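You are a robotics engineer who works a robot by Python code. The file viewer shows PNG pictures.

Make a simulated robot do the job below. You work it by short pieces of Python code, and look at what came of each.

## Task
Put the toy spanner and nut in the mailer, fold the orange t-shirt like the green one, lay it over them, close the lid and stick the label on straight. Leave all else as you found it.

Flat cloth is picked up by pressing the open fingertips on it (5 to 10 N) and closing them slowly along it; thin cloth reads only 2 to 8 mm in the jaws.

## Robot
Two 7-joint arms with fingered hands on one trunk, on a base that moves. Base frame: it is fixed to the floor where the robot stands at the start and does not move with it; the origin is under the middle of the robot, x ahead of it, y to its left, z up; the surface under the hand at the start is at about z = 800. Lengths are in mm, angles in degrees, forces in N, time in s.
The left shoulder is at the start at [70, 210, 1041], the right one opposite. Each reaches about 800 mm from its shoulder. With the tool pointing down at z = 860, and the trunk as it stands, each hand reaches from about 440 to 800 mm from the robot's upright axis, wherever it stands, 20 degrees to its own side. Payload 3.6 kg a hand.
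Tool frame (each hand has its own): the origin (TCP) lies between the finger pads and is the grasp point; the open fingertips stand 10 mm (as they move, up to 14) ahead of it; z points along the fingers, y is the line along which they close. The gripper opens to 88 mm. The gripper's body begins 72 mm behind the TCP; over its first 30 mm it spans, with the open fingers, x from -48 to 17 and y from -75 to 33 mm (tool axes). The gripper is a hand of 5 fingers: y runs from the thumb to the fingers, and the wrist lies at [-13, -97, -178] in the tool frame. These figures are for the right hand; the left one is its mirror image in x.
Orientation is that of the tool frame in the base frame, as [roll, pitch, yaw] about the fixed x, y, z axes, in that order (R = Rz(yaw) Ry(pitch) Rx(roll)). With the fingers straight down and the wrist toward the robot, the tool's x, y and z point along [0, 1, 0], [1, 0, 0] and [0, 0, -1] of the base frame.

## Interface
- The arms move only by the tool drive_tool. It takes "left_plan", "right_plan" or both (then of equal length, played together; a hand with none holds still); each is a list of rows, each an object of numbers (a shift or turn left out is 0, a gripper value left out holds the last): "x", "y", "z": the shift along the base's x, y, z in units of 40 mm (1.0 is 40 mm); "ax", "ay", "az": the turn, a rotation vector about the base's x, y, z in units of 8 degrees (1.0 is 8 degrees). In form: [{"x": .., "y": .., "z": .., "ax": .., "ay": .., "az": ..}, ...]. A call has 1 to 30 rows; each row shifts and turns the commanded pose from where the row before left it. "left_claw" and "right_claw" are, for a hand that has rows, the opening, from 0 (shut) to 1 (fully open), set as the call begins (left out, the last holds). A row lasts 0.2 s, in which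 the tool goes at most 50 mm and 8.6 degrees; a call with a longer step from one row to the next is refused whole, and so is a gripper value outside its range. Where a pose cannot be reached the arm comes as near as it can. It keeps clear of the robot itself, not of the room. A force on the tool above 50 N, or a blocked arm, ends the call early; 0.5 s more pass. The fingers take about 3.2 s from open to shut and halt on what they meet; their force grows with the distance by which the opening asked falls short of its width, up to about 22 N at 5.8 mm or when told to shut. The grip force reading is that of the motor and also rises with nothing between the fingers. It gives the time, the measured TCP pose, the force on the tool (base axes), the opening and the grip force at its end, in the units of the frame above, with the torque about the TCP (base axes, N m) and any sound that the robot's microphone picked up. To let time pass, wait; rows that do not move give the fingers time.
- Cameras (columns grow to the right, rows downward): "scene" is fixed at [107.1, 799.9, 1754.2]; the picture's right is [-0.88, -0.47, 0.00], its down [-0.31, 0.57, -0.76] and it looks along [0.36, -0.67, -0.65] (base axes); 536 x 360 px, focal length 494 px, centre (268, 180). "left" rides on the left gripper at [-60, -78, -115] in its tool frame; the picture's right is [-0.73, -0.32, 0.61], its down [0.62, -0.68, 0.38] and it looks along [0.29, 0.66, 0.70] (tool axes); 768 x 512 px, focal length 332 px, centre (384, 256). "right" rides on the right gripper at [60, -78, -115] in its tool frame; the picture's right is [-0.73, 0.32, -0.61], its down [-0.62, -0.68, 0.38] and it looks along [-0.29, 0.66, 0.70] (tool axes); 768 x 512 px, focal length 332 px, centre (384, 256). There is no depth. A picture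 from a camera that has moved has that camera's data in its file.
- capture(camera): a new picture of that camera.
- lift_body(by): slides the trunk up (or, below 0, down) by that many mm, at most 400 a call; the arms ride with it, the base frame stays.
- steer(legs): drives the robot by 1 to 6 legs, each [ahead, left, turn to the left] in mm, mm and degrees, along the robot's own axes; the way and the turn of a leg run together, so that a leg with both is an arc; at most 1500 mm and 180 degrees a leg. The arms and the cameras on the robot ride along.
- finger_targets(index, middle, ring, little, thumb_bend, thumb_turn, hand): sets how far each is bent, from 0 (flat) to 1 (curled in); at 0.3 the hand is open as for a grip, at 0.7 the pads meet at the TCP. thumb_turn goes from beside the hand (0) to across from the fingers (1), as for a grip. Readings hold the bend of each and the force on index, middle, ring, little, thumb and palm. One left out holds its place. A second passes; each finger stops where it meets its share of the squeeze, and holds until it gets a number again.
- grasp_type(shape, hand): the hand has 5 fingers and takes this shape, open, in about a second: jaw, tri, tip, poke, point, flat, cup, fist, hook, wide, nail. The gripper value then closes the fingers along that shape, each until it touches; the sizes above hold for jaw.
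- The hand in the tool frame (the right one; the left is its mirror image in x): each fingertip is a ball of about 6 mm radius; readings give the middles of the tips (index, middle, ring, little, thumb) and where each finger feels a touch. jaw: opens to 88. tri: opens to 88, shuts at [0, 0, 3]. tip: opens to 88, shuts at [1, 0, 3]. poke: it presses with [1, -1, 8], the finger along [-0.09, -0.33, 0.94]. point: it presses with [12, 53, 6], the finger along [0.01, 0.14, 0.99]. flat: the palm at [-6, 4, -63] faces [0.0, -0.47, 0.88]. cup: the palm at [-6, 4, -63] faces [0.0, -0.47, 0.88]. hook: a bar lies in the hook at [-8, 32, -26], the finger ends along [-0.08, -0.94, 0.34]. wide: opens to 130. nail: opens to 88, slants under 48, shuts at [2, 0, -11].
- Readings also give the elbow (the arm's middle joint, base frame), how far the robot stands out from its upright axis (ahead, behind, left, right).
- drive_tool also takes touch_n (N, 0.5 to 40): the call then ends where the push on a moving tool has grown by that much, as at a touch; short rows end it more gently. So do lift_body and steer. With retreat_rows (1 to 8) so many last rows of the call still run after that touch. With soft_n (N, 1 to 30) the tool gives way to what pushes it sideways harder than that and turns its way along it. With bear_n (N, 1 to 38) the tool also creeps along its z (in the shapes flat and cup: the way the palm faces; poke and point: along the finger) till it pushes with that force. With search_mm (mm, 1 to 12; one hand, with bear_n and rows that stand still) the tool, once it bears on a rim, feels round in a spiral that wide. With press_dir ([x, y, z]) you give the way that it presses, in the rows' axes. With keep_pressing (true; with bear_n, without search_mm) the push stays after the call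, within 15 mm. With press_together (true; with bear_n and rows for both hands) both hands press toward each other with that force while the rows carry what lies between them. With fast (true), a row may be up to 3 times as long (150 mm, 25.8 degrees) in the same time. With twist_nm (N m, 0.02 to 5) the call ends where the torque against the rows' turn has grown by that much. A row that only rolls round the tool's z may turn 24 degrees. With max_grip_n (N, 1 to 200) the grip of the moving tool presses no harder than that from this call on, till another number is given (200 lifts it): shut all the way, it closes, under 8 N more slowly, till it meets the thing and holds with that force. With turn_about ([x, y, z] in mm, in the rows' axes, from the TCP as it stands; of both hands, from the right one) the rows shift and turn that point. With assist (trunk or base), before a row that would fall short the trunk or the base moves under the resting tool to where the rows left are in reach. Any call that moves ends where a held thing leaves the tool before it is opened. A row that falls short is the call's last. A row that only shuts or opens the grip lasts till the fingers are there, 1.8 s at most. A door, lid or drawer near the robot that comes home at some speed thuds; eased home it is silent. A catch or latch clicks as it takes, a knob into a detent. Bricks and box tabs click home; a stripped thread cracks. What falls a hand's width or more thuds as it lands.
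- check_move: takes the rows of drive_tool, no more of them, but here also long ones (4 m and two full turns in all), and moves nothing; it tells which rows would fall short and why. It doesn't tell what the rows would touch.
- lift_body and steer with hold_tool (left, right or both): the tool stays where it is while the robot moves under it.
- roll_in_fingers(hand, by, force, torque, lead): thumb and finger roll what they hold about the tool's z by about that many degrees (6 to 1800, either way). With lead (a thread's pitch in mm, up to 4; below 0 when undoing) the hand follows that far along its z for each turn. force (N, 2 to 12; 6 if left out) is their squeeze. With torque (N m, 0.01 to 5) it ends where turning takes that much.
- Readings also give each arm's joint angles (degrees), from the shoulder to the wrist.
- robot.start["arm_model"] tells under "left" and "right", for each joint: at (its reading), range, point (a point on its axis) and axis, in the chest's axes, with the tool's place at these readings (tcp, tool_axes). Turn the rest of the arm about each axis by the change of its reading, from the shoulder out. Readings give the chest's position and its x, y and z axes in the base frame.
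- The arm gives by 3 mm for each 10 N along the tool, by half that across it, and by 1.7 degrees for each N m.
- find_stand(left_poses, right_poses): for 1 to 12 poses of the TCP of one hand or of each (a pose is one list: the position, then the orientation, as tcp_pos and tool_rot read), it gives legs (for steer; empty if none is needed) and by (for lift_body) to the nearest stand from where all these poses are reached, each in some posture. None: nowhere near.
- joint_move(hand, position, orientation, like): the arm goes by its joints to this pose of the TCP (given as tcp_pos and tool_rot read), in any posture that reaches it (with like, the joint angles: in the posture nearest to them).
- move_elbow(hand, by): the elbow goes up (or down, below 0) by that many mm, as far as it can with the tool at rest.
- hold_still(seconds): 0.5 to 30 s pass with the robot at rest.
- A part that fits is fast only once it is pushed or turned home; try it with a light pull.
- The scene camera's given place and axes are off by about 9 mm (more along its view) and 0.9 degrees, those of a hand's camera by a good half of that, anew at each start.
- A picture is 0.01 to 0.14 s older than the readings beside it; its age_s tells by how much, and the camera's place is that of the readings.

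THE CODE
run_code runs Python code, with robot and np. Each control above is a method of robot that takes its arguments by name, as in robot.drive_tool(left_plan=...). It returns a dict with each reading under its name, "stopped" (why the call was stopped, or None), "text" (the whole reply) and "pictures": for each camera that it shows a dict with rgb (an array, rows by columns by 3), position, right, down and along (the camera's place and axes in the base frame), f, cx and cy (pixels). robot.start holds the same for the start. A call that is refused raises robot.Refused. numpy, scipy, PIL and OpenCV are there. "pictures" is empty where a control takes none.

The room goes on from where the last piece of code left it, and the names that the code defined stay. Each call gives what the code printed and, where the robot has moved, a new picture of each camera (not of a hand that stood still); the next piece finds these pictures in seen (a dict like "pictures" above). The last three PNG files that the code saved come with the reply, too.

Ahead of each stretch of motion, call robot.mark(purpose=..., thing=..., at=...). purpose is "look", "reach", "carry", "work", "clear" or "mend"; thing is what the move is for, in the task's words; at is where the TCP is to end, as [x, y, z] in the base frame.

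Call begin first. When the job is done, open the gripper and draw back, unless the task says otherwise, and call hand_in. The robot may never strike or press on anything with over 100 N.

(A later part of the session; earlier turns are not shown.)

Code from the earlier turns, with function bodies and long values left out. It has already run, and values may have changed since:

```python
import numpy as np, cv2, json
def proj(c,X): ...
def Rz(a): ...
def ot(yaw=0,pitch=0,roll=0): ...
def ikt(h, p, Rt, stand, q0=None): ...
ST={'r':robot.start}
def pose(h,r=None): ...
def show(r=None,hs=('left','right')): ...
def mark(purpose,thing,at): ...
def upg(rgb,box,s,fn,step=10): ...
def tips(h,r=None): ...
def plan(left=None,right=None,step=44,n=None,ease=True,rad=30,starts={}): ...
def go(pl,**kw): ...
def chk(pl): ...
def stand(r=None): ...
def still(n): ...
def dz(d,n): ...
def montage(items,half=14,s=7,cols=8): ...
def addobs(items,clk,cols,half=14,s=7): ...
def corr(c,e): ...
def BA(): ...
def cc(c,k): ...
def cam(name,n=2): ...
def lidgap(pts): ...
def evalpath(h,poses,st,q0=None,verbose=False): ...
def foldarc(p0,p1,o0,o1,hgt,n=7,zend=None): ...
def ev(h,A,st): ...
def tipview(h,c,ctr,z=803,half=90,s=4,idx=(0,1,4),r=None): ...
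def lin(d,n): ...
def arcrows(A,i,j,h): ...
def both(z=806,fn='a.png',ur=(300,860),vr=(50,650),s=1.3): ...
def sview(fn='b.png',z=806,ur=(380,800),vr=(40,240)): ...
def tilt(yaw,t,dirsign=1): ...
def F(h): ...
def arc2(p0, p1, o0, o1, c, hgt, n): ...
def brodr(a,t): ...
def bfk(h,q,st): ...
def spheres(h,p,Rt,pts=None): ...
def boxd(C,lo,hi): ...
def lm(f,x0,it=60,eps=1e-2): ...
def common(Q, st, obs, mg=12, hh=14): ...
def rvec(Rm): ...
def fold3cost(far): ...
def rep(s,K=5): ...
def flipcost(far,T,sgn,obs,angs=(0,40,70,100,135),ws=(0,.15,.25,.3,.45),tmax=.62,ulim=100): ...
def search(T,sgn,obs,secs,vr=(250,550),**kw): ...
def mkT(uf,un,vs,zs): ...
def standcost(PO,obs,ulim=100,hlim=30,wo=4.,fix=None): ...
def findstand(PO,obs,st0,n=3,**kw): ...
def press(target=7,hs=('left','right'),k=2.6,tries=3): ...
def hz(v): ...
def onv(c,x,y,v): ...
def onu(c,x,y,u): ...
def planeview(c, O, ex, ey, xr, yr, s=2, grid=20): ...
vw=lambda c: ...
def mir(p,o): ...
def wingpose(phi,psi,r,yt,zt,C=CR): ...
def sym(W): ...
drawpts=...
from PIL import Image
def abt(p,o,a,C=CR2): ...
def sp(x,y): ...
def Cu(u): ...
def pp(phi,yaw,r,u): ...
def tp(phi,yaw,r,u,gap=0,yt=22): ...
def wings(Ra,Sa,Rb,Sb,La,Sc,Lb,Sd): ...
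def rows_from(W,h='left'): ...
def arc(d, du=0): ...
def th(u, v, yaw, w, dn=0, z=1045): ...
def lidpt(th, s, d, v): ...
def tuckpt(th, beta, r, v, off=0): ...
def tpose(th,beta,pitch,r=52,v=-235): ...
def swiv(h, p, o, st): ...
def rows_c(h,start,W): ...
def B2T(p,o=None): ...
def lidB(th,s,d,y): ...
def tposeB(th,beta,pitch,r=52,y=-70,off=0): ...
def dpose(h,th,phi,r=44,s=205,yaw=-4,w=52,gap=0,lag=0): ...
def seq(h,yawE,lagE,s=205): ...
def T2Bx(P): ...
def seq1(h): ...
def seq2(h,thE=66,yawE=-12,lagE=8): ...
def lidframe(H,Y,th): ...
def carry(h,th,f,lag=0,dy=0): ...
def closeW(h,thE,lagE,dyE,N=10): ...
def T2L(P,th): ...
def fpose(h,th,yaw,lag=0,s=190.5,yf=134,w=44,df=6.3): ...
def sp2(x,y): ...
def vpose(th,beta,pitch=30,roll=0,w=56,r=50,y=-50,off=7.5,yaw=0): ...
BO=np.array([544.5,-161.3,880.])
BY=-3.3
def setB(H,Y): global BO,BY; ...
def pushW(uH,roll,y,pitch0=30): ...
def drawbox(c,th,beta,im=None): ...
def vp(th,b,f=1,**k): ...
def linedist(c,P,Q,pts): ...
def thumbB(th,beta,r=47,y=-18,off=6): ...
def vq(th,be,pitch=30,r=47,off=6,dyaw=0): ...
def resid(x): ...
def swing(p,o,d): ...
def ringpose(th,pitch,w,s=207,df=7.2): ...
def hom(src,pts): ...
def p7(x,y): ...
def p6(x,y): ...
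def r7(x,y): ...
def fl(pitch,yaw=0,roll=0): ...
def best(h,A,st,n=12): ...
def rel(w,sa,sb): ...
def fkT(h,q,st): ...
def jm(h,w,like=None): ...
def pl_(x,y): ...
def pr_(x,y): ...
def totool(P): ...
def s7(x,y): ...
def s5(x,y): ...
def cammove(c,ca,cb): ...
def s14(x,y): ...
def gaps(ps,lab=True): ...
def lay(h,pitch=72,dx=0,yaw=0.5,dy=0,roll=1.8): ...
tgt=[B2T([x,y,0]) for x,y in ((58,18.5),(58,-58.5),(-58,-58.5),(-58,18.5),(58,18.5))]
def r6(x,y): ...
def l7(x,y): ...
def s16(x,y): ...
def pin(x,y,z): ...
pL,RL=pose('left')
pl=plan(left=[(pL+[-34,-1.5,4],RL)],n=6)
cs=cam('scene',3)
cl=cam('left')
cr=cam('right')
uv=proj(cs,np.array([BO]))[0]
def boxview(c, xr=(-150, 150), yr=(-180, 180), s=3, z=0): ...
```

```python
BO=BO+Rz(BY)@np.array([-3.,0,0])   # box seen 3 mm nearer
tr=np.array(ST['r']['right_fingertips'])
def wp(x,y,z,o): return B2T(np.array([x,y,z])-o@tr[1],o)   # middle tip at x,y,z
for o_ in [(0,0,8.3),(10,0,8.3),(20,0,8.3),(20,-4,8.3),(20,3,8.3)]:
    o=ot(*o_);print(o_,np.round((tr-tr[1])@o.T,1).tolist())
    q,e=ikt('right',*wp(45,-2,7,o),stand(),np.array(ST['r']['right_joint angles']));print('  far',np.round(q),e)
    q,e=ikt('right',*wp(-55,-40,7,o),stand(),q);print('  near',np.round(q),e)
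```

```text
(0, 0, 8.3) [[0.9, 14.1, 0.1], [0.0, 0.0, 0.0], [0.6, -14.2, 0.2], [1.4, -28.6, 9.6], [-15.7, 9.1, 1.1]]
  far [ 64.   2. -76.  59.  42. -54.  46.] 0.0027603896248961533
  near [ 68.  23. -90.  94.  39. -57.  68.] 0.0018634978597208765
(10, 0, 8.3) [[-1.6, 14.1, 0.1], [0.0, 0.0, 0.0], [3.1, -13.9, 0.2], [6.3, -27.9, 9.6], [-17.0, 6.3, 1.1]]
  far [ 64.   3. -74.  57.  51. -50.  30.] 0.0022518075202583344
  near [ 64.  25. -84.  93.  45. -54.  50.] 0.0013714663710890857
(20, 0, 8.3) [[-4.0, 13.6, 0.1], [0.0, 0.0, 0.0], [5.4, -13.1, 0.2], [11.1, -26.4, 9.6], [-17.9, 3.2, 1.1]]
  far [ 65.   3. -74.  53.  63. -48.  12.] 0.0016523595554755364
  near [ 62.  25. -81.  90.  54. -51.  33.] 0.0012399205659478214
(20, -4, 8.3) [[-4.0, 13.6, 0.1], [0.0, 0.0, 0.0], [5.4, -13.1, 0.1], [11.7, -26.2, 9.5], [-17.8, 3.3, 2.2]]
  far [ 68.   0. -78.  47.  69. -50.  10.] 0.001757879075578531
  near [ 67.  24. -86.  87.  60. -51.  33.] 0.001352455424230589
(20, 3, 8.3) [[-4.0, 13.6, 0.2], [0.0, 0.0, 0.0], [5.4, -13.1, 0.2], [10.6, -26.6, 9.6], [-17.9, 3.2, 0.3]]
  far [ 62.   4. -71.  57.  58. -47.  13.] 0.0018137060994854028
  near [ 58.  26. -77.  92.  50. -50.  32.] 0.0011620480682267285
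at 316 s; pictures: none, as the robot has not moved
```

```python
oW=ot(20,-2,8.3)
pR,RR=pose('right');pL,RL=pose('left')
ring0=T2Bx(tips('right')[2]);print(ring0,T2Bx(pL))
z0=ring0[2]
lane=[wp(42,-2,z0,oW),wp(-54,-2,z0,oW),wp(-54,-39,z0,oW),wp(43,-39,z0,oW)]
for (x,y,yaw) in [(-25,115,0),(-35,125,0),(-25,115,-20),(-30,110,-30),(-20,105,-40)]:
    PL=B2T((x,y,31),fl(72,yaw,0))
    pl=plan(left=[PL],right=lane,starts={'left':PL},n=14,rad=8) if False else None
    plan(right=lane,n=14,rad=8,ease=False);ps=dict(ST['ps']);n=len(ps['right'][0])
    ps['left']=(np.repeat(PL[0][None],n,0),np.repeat(PL[1][None],n,0))
    q,e=ikt('left',*PL,stand(),np.array(ST['r']['left_joint angles']))
    print((x,y,yaw),np.round(q),round(e,3),[g[0] for g in gaps(ps)])
```

```text
[ 47.6 -13.2   7.2] [-75.2 -19.8  39.9]
(-25, 115, 0) [  93.   33. -126.  113.   41.  -69.  -62.] 0.008 [111, 102, 91, 80, 70, 59, 50, 35, 20, 15, 29, 53, 53, 61, 75]
(-35, 125, 0) [  94.   34. -128.  116.   39.  -70.  -60.] 0.009 [124, 115, 105, 94, 84, 73, 64, 49, 33, 26, 38, 62, 65, 74, 89]
(-25, 115, -20) [  81.   47. -113.  117.   32.  -62.  -90.] 0.003 [127, 125, 123, 112, 101, 90, 79, 66, 55, 52, 66, 90, 90, 96, 107]
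(-30, 110, -30) [  78.   52. -109.  118.   32.  -56. -103.] 0.001 [132, 130, 128, 122, 111, 100, 88, 77, 68, 65, 79, 103, 103, 108, 115]
(-20, 105, -40) [  78.   54. -108.  115.   38.  -47. -118.] 0.002 [127, 125, 123, 120, 110, 99, 87, 82, 77, 77, 88, 113, 114, 115, 113]
at 316 s; pictures: none, as the robot has not moved
```

```python
PL=B2T((-25,106,35),fl(72,-20,0))
mid=B2T((-58,50,45),fl(72,-10,0))
pl=plan(left=[mid,PL],step=36,rad=50);print(len(pl['left_plan']))
c=chk(pl)
if 'every row' in c['text']:
    mark('reach','mailer',PL[0]+[0,0,-5])
    r=go(pl)
    if not r['stopped']:
        mark('work','mailer',PL[0]+[0,0,-6])
        r=go({'left_plan':still(7)},bear_n=7,press_dir=[0,0,-1],keep_pressing=True)
show();print(T2Bx(pose('left')[0]))
```

```text
5
check: ['every row is in reach']
t 317.1 stopped: None stand [-141.1  -64.   -15.3 1223.1] []
  left [412.5 -41.2 914.8] ypr [163.3 -72.2   0.3] F [ 0.  -0.5  0.3] w 20.1 gf 0.0 jaw ff [0.0, 0.0, 0.0, 0.0, 0.1, 0.0] q [  94.   41. -128.  118.   33.  -58.  -79.] el [ 266.4  231.9 1224. ]
  >> ["left joints allow a turn about the tool's z of: [50.0, -190.0]"]
t 319.2 stopped: None stand [-141.7  -63.7  -15.3 1223.2] []
  left [412.5 -41.4 911.5] ypr [163.8 -71.7   1. ] F [ 1.3 -0.4  8.3] w 19.8 gf 0.0 jaw ff [0.0, 7.6, 0.1, 0.0, 0.1, 0.1] q [  94.   41. -128.  117.   34.  -57.  -79.] el [ 266.   230.9 1223. ]
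  >> ["left joints allow a turn about the tool's z of: [50.0, -190.0]"]
t 319.2 stopped: None stand [-141.7  -63.7  -15.3 1223.2] []
  left [412.5 -41.4 911.5] ypr [163.8 -71.7   1. ] F [ 1.3 -0.4  8.3] w 19.8 gf 0.0 jaw ff [0.0, 7.6, 0.1, 0.0, 0.1, 0.1] q [  94.   41. -128.  117.   34.  -57.  -79.] el [ 266.   230.9 1223. ]
  right [ 473.5 -144.3  900.4] ypr [22.8 10.2 40. ] F [-0.2  0.4  4.4] w 2.5 gf 0.1 jaw ff [0.1, 0.1, 4.8, 0.0, 0.0, 0.0] q [ 55.   2. -48.  39.  95. -51. -25.] el [ 125.4 -342.5 1064. ]
[-24.9 106.4  31.5]
at 319 s; pictures: scene, left
```

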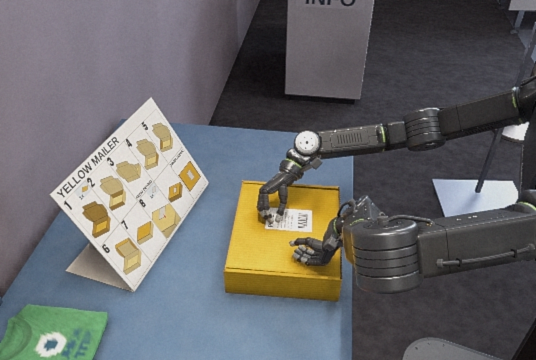

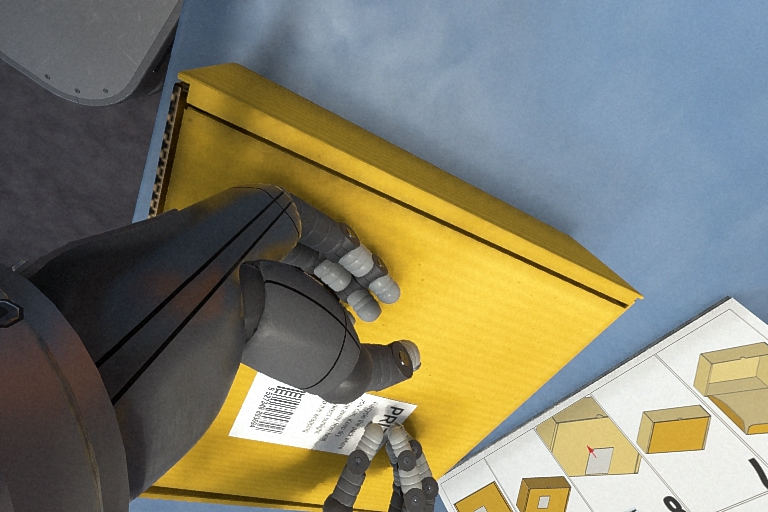

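```python
from scipy.spatial.transform import Rotation as Rot_, Slerp as Sl_
pR,RR=pose('right');tr=np.array(ST['r']['right_fingertips'])
ring0=tips('right')[2];z0=T2Bx(ring0)[2]
A=wp(42,-1.5,z0,oW);B=wp(-54,-1.5,z0,oW)
ringA=A[0]+A[1]@tr[2]
sl=Sl_([0,1],Rot_.from_matrix([RR,A[1]]))
poses=[]
for f in (.15,.38,.62,.85,1.):
    Rk=sl(f).as_matrix();poses.append((ring0+(ringA-ring0)*f-Rk@tr[2],Rk))
for f in np.cumsum([4,7,9,9,9,9,9,9,9,9,8,5])/96:
    poses.append((A[0]+(B[0]-A[0])*f,A[1]))
pl=rows_from({'right':poses});c=chk(pl)
if 'every row' in c['text']:
    mark('work','label',B[0])
    r=go(pl,bear_n=4.5,press_dir=[0,0,-1],keep_pressing=True)
show();print('tipsR',[T2Bx(t) for t in tips('right')])
cs=cam('scene',3);cl=cam('left');cr=cam('right')
Image.fromarray(boxview(cl)).save('a.png');Image.fromarray(boxview(cr)).save('b.png');Image.fromarray(boxview(cs)).save('c.png')
```

```text
check: ['every row is in reach']
t 323.2 stopped: None stand [-141.2  -63.3  -15.3 1223.1] []
  right [ 378.4 -145.3  889.8] ypr [22.4 -2.2  8.3] F [1.8 0.4 2.9] w 2.8 gf 0.1 jaw ff [0.0, 4.0, 0.0, 0.1, 0.0, 0.0] q [ 56.  18. -72.  88.  48. -60.  32.] el [  95.2 -416.7 1063. ]
  >> ["right joints allow a turn about the tool's z of: [110.0, -80.0]"]
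t 323.2 stopped: None stand [-141.2  -63.3  -15.3 1223.1] []
  left [412.8 -41.  912. ] ypr [163.5 -71.7   0.6] F [0.7 1.3 6.3] w 20.1 gf 0.0 jaw ff [0.0, 5.9, 0.0, 0.1, 0.1, 0.1] q [  94.   41. -128.  117.   34.  -57.  -79.] el [ 266.4  231.9 1223. ]
  right [ 378.4 -145.3  889.8] ypr [22.4 -2.2  8.3] F [1.8 0.4 2.9] w 2.8 gf 0.1 jaw ff [0.0, 4.0, 0.0, 0.1, 0.0, 0.0] q [ 56.  18. -72.  88.  48. -60.  32.] el [  95.2 -416.7 1063. ]
tipsR [array([-57.6,  12.1,   5.8]), array([-53.7,  -1.5,   5.7]), array([-48.6, -14.5,   5.9]), array([-42.4, -27.8,  15.2]), array([-71.5,   1.8,   7.4])]
at 323 s; pictures: scene, right, a.png, b.png, c.png
```

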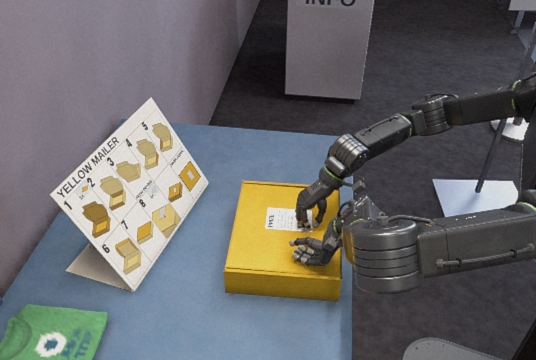

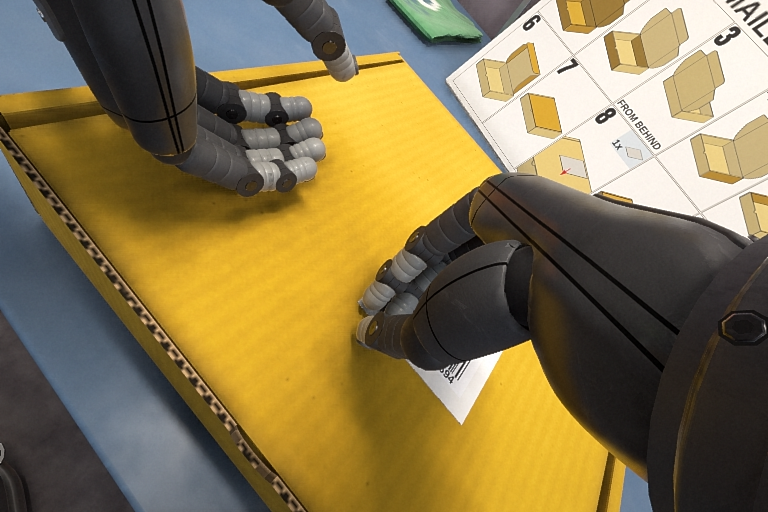

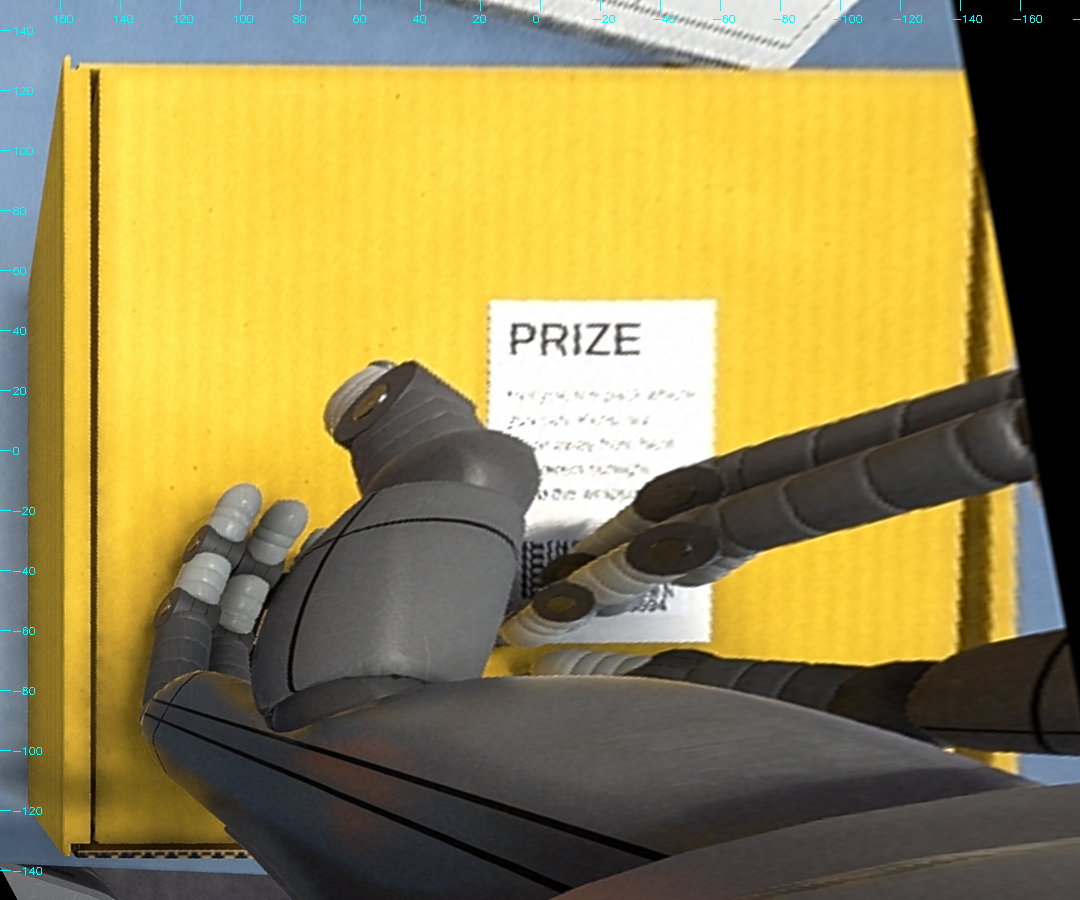

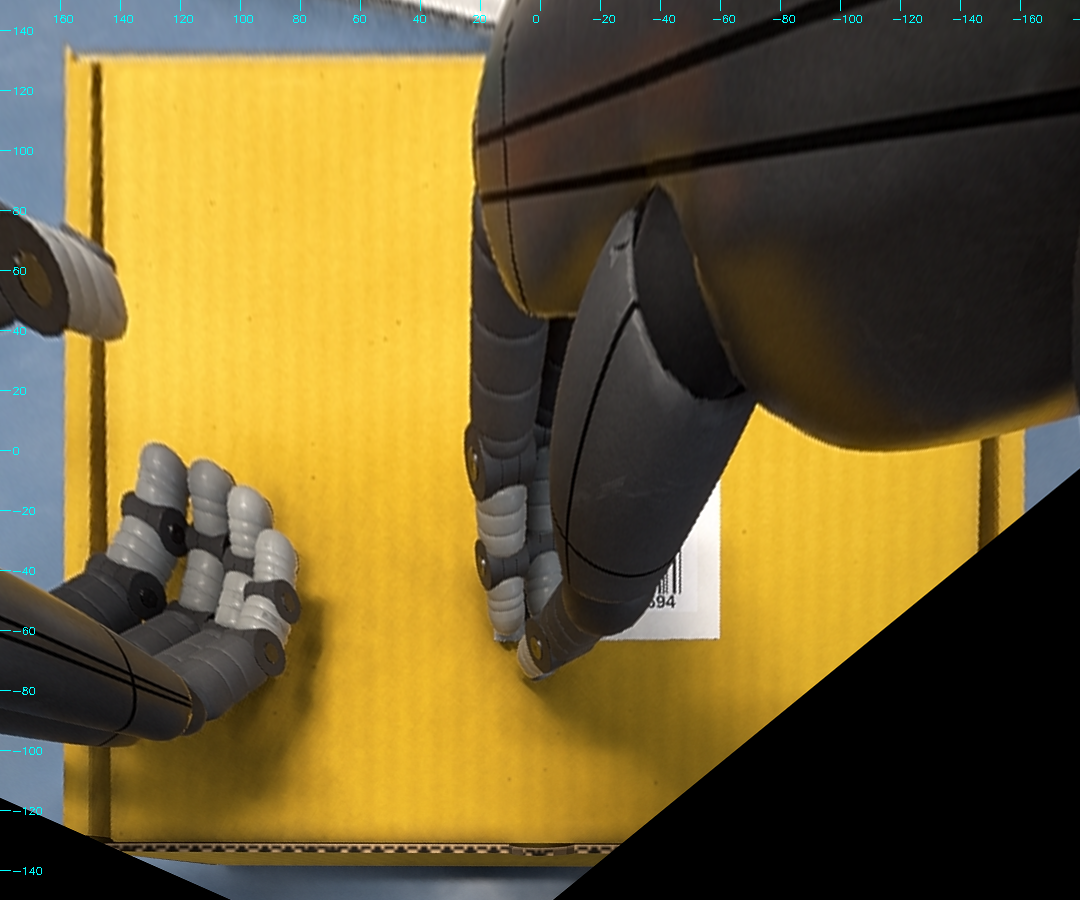

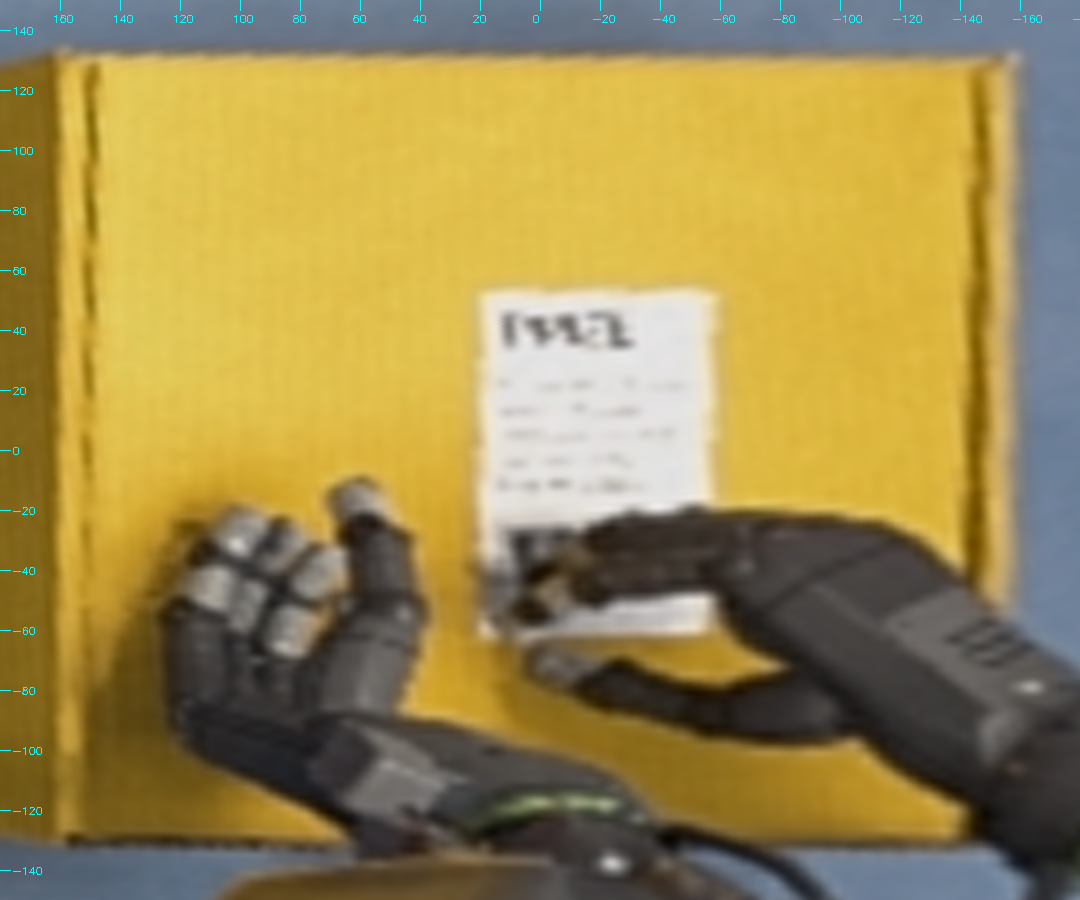

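```python
tr=np.array(ST['r']['right_fingertips']);z0=T2Bx(tips('right')[1])[2]
W=[wp(-55,-24,z0,oW),wp(46,-24,z0,oW),wp(46,-45,z0,oW),wp(-56,-45,z0,oW)]
pl=plan(right=W,n=28,rad=8,ease=False)
print(np.round([T2Bx(p+R@tr[1]) for p,R in zip(*ST['ps']['right'])]).tolist())
c=chk(pl)
if 'every row' in c['text']:
    mark('work','label',W[-1][0])
    r=go(pl,bear_n=6,press_dir=[0,0,-1])
show();print('tipsR',[T2Bx(t) for t in tips('right')])
cs=cam('scene',3);cl=cam('left');cr=cam('right')
Image.fromarray(boxview(cl)).save('a.png');Image.fromarray(boxview(cs)).save('c.png')
```

```text
[[-54.0, -1.0, 6.0], [-54.0, -10.0, 6.0], [-54.0, -19.0, 6.0], [-51.0, -24.0, 6.0], [-42.0, -24.0, 6.0], [-34.0, -24.0, 6.0], [-25.0, -24.0, 6.0], [-16.0, -24.0, 6.0], [-7.0, -24.0, 6.0], [2.0, -24.0, 6.0], [10.0, -24.0, 6.0], [19.0, -24.0, 6.0], [28.0, -24.0, 6.0], [37.0, -24.0, 6.0], [44.0, -26.0, 6.0], [46.0, -33.0, 6.0], [45.0, -41.0, 6.0], [41.0, -45.0, 6.0], [32.0, -45.0, 6.0], [23.0, -45.0, 6.0], [14.0, -45.0, 6.0], [6.0, -45.0, 6.0], [-3.0, -45.0, 6.0], [-12.0, -45.0, 6.0], [-21.0, -45.0, 6.0], [-30.0, -45.0, 6.0], [-38.0, -45.0, 6.0], [-47.0, -45.0, 6.0], [-56.0, -45.0, 6.0]]
check: ['every row is in reach']
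t 329.4 stopped: None stand [-141.5  -63.4  -15.3 1223.2] []
  right [ 378.6 -188.2  889.4] ypr [22.9 -1.6  8. ] F [2.6 1.4 6.8] w 3.7 gf 0.0 jaw ff [0.0, 7.7, 0.0, 0.0, 0.1, 0.0] q [ 54.  23. -68.  90.  50. -59.  25.] el [  77.8 -441.2 1060. ]
  >> ["right joints allow a turn about the tool's z of: [120.0, -80.0]"]
t 329.4 stopped: None stand [-141.5  -63.4  -15.3 1223.2] []
  left [412.5 -41.2 912. ] ypr [163.7 -71.7   1. ] F [1.3 0.7 7.1] w 20.1 gf 0.1 jaw ff [0.1, 6.1, 0.0, 0.1, 0.0, 0.0] q [  94.   41. -128.  117.   34.  -57.  -79.] el [ 266.4  231.9 1223. ]
  right [ 378.6 -188.2  889.4] ypr [22.9 -1.6  8. ] F [2.6 1.4 6.8] w 3.7 gf 0.0 jaw ff [0.0, 7.7, 0.0, 0.0, 0.1, 0.0] q [ 54.  23. -68.  90.  50. -59.  25.] el [  77.8 -441.2 1060. ]
tipsR [array([-60.1, -30.8,   6.7]), array([-55.6, -44.7,   5.2]), array([-50.3, -57.3,   5.7]), array([-44.1, -70.5,  15.1]), array([-73.4, -41.1,   6.9])]
at 329 s; pictures: scene, right, a.png, c.png
```

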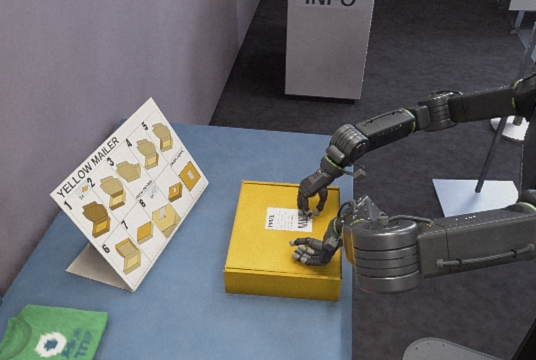

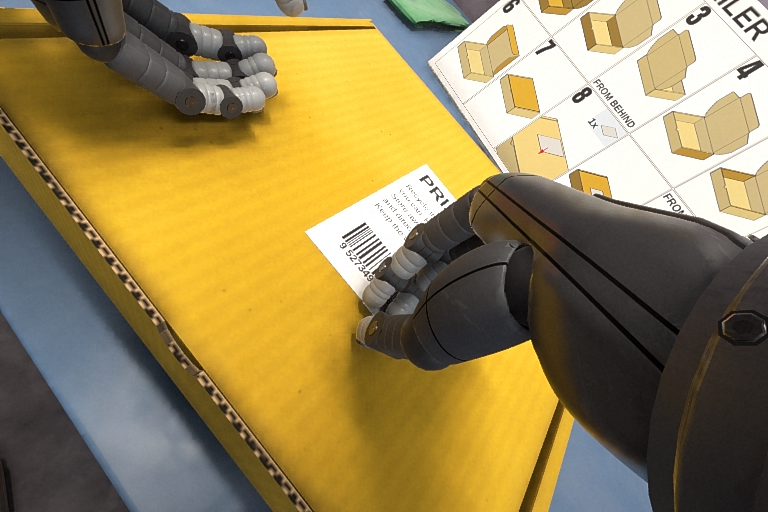

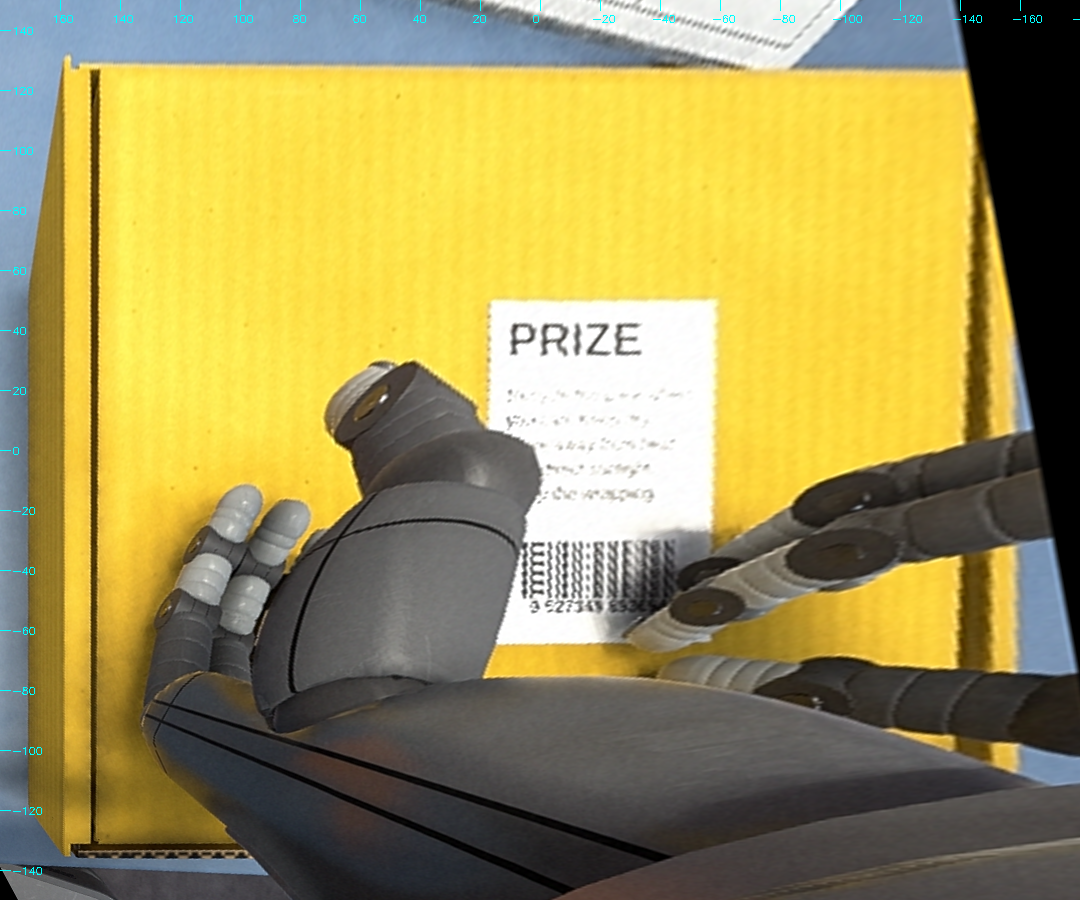

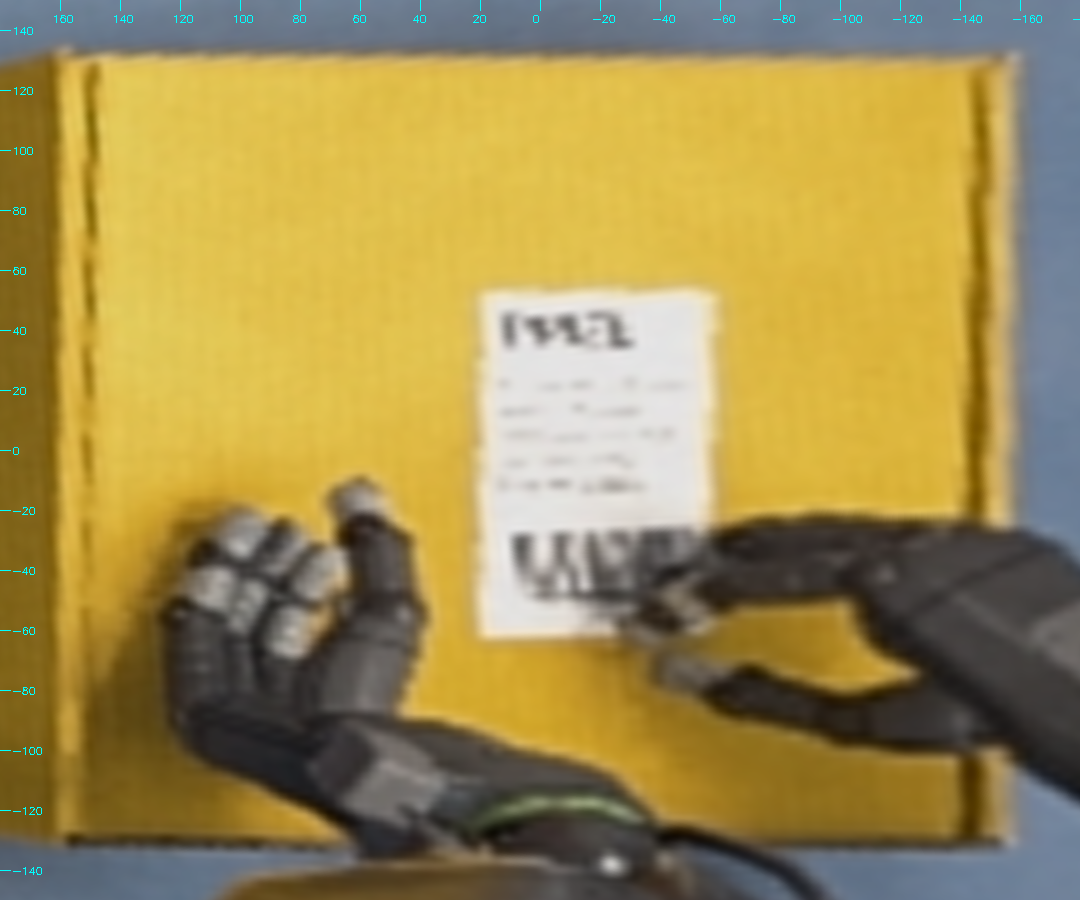

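```python
pR,RR=pose('right');pL,RL=pose('left')
WL=[(pL+[-3,2,35],RL),(np.array([335.,90,1010]),fl(78,-25,0))]
WR=[(pR+[-2,-2,40],RR),(np.array([335.,-290,1015]),ot(20,15,10))]
pl=plan(left=WL,right=WR,step=38,rad=30);print(len(pl['left_plan']));print(gaps(ST['ps']))
print(np.round(ST['ps']['left'][0]).tolist());print(np.round(ST['ps']['right'][0]).tolist())
c=chk(pl)
for h,W in (('left',WL),('right',WR)):
    print(ikt(h,*W[-1],stand(),np.array(ST['r'][h+'_joint angles'])))
```

```text
7
[(88, 81, -2, 22), (91, 83, 13, 37), (113, 102, 36, 63), (162, 143, 49, 82), (216, 187, 61, 98), (270, 230, 73, 114), (323, 274, 85, 130), (350, 296, 91, 138)]
[[412.0, -41.0, 912.0], [411.0, -39.0, 928.0], [402.0, -26.0, 951.0], [388.0, -2.0, 965.0], [373.0, 24.0, 978.0], [358.0, 51.0, 991.0], [343.0, 77.0, 1004.0], [335.0, 90.0, 1010.0]]
[[379.0, -188.0, 889.0], [378.0, -189.0, 904.0], [374.0, -197.0, 930.0], [366.0, -215.0, 951.0], [357.0, -236.0, 969.0], [348.0, -258.0, 987.0], [339.0, -279.0, 1006.0], [335.0, -290.0, 1015.0]]
check: ['left hand would fall short: row 6, 7 (row 6: joint 4 at its end (1 is at the shoulder); short by 10.0 mm and 1.0 degrees; the last pose is in reach with the trunk moved by 50.0 mm; with assist the robot looks for a place from which the rows are in reach)']
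(array([  89.3,   89.1, -111.2,  144. ,   36.8,  -52.3, -117.7]), np.float64(11.670358001797133))
(array([ 56.4,  51.7, -61.5, 115.2,  59.6, -47.7,  27.7]), np.float64(0.0006503502527073393))
at 329 s; pictures: scene
```

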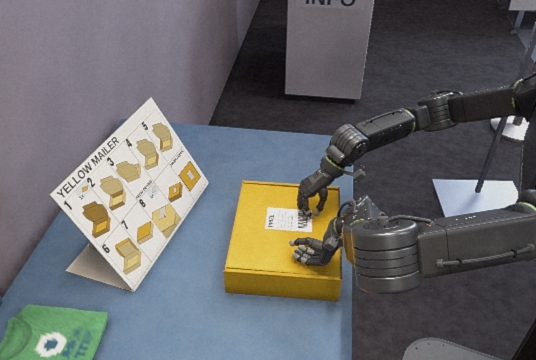

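```python
ok=False
for e,o in [((385.,125,1010),fl(80,-15,0)),((400.,135,1010),fl(82,-15,0)),((400.,120,1000),fl(82,-20,0))]:
    WL=[(pL+[-2,2,35],RL),(np.array(e),o)]
    pl=plan(left=WL,right=WR,step=38,rad=30);c=chk(pl)
    if 'every row' in c['text']: ok=True;break
print(e,gaps(ST['ps']))
if ok:
    mark('clear','mailer',WR[-1][0])
    r=go(pl,left_claw=1,right_claw=1)
```

```text
check: ['every row is in reach']
(385.0, 125, 1010) [(88, 81, -2, 22), (91, 84, 14, 37), (117, 108, 37, 63), (170, 159, 50, 82), (227, 215, 61, 98), (284, 271, 73, 114), (340, 327, 84, 130), (368, 355, 90, 138)]
t 332.3 stopped: None stand [-141.6  -63.6  -15.3 1222.3] []
  left [ 385.   125.5 1008.5] ypr [163.9 -80.2  -1.2] F [ 0.   0.1 -0.6] w 82.2 gf 0.0 jaw ff [0.1, 0.0, 0.0, 0.0, 0.0, 0.0] q [ 101.   88. -122.  139.   31.  -55. -108.] el [  98.4  404.8 1214. ]
  right [ 335.4 -291.2 1010.5] ypr [19.9 14.6 10.4] F [-0.6  0.3 -1. ] w 81.5 gf 0.1 jaw ff [0.1, 0.0, 0.0, 0.1, 0.0, 0.0] q [ 51.  50. -55. 115.  59. -51.  25.] el [ -17.7 -542.7 1099. ]
  >> ["left joints allow a turn about the tool's z of: [30.0, -50.0]", "right joints allow a turn about the tool's z of: [180.0, -120.0]"]
at 332 s; pictures: scene, right, left
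```

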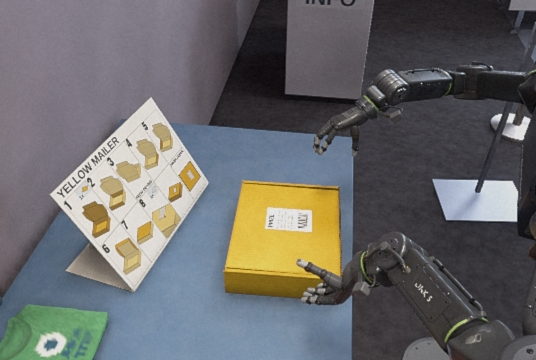

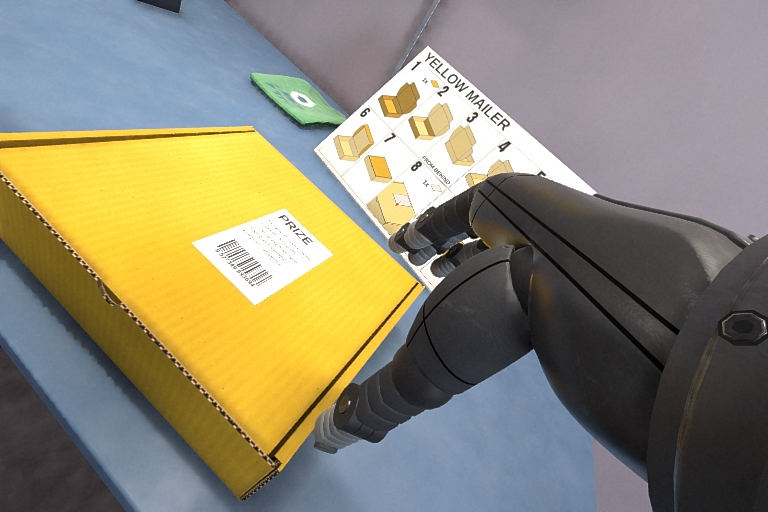

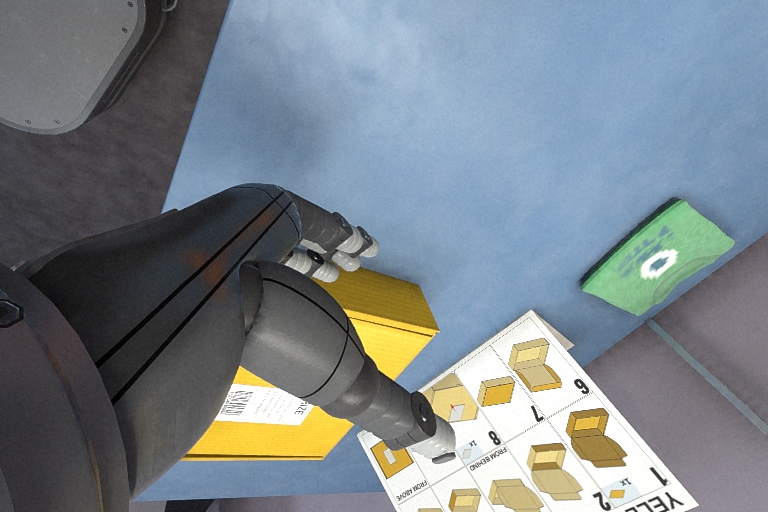

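```python
cs=cam('scene',4);cr=cam('right',3)
im=boxview(cr);Image.fromarray(im).save('a.png')
g=im.astype(float);m=((g[...,2]>170)&(g[...,0]>190)&(g[...,1]>190)).astype(np.uint8);m[:150]=0;m[750:]=0;m[:,:400]=0;m[:,850:]=0
m=cv2.morphologyEx(m,cv2.MORPH_CLOSE,np.ones((9,9),np.uint8))
cn=max(cv2.findContours(m,cv2.RETR_EXTERNAL,cv2.CHAIN_APPROX_NONE)[0],key=cv2.contourArea);rc=cv2.minAreaRect(cn)
print('label centre x,y',150-rc[0][1]/3,180-rc[0][0]/3,'size',np.array(rc[1])/3,'angle',rc[2])
s0=robot.start['pictures']['scene']['rgb']
both=np.vstack([cv2.resize(s0,None,fx=2,fy=2,interpolation=cv2.INTER_CUBIC),cv2.resize(cs['rgb'],None,fx=2,fy=2,interpolation=cv2.INTER_CUBIC)])
Image.fromarray(both).save('b.png')
upg(cr['rgb'],(0,110,440,512),3,'c.png',step=50)
print(ST['r']['left_grip_width'],ST['r']['right_grip_width'])
```

```text
label centre x,y -5.081766764322907 -22.874430338541657 size [117.1  77.1] angle 89.27477264404297
82.2 81.5
at 335 s; pictures: a.png, b.png, c.png
```

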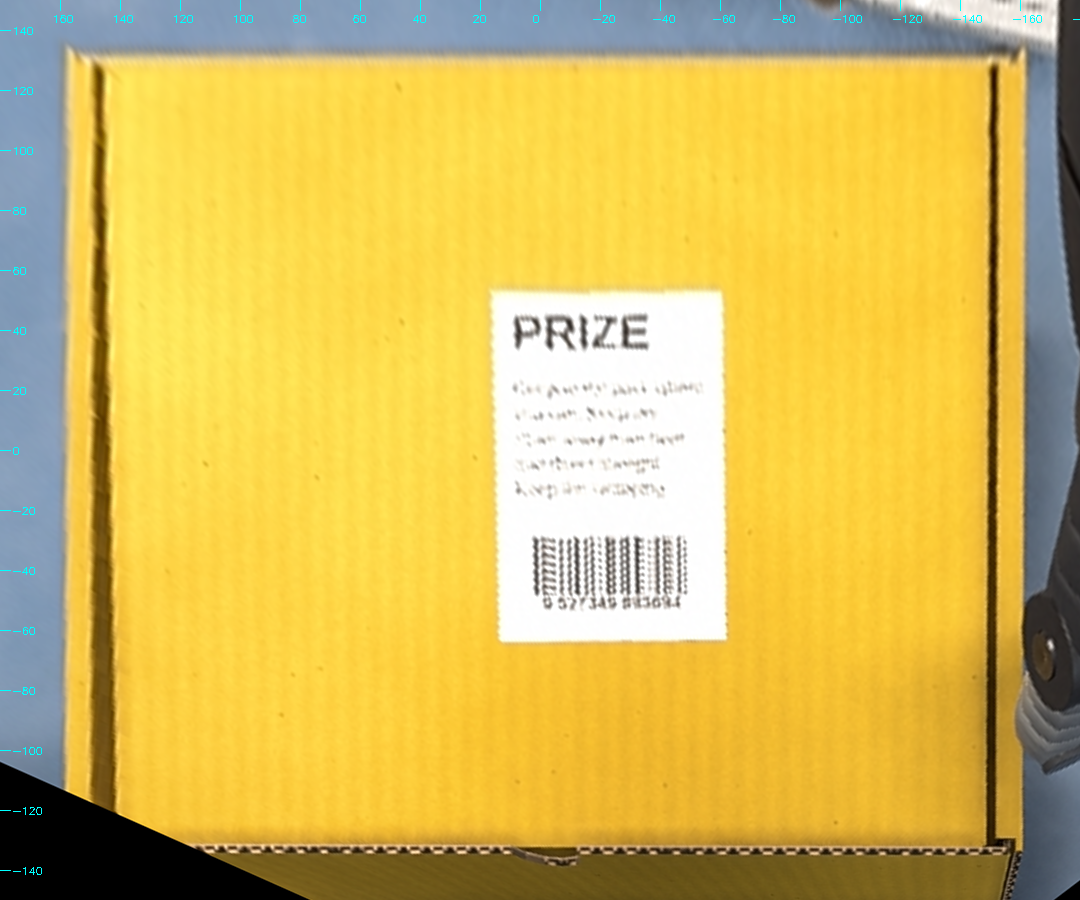

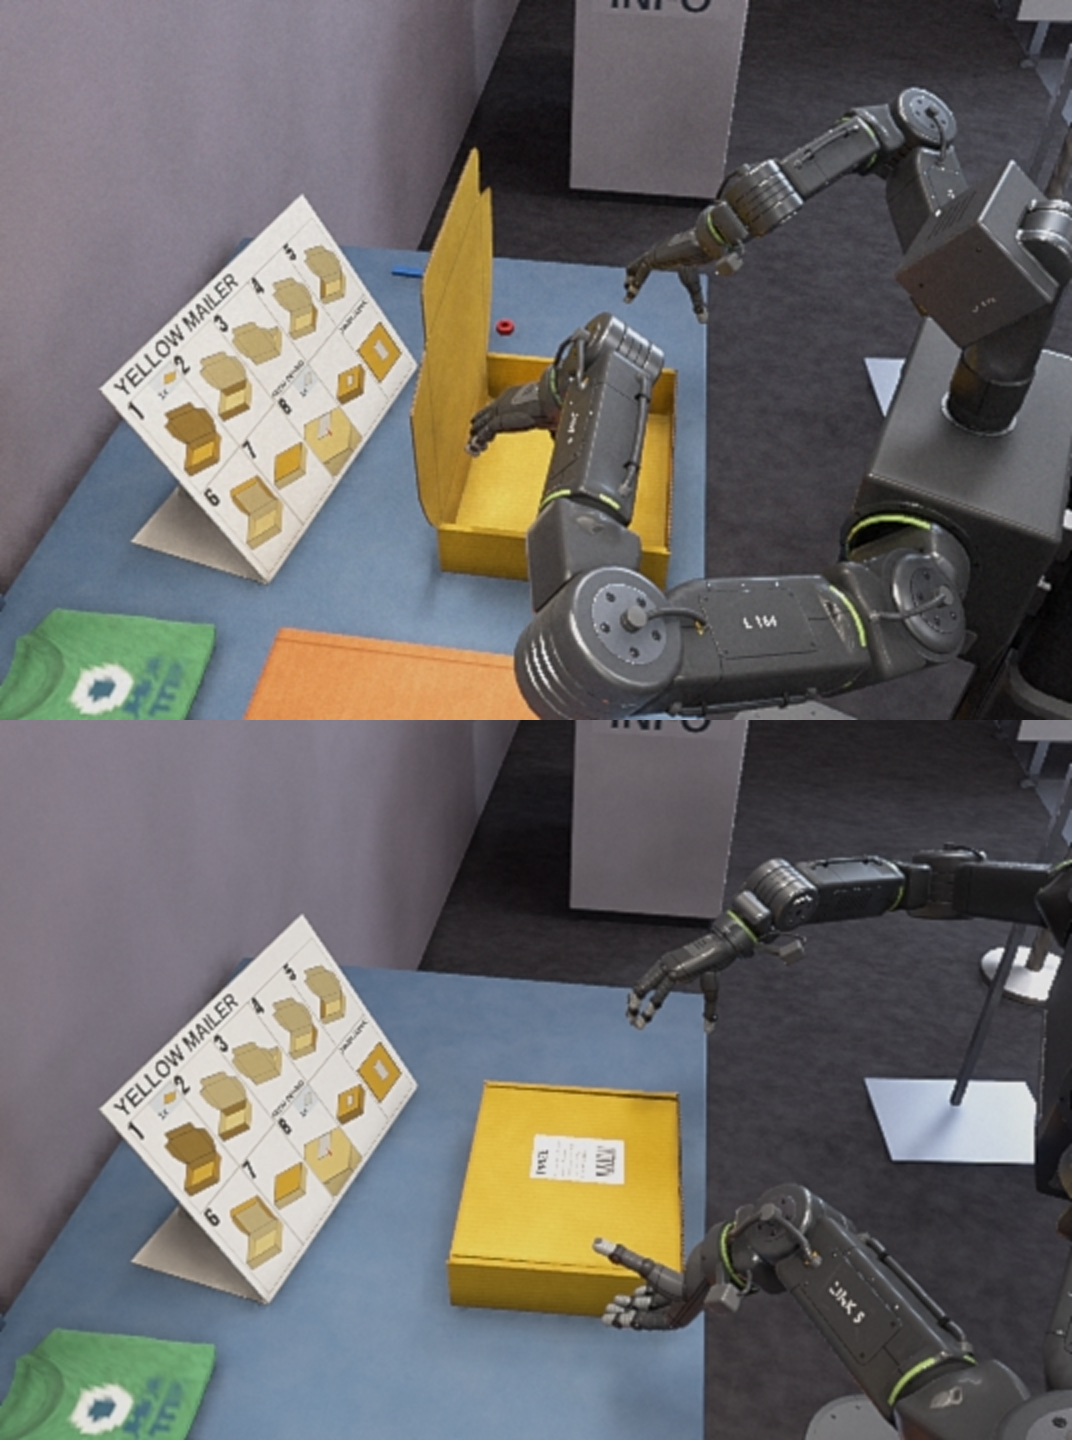

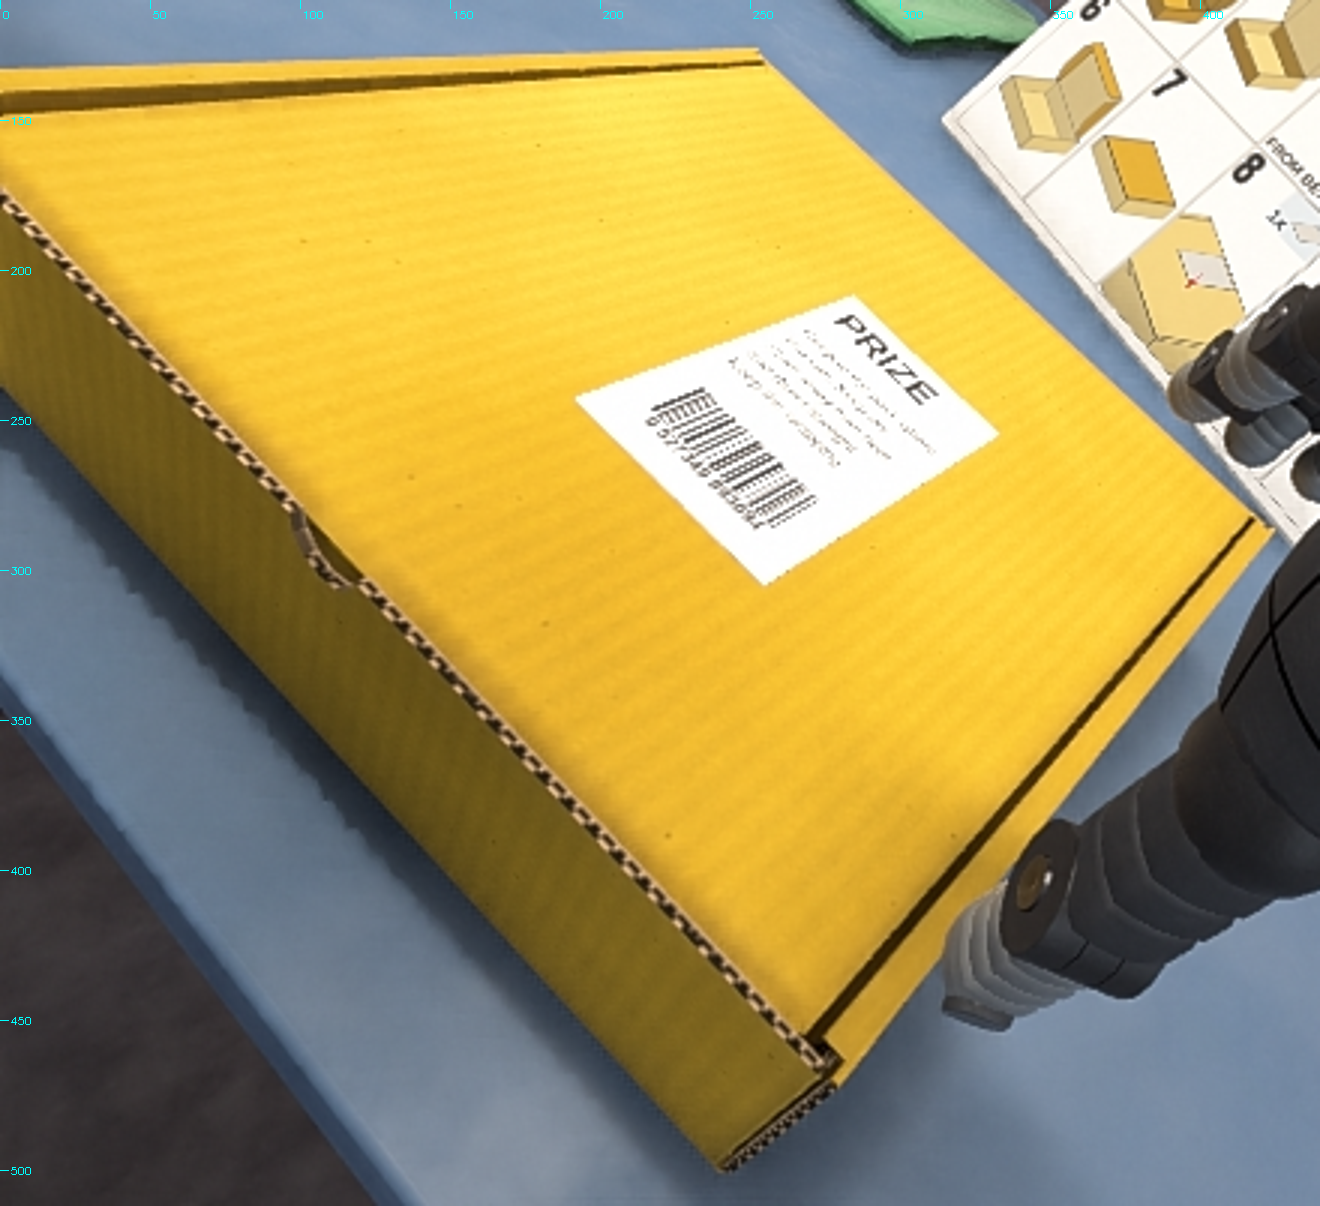

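Request:
hand_in()

```text
Handed in.
```

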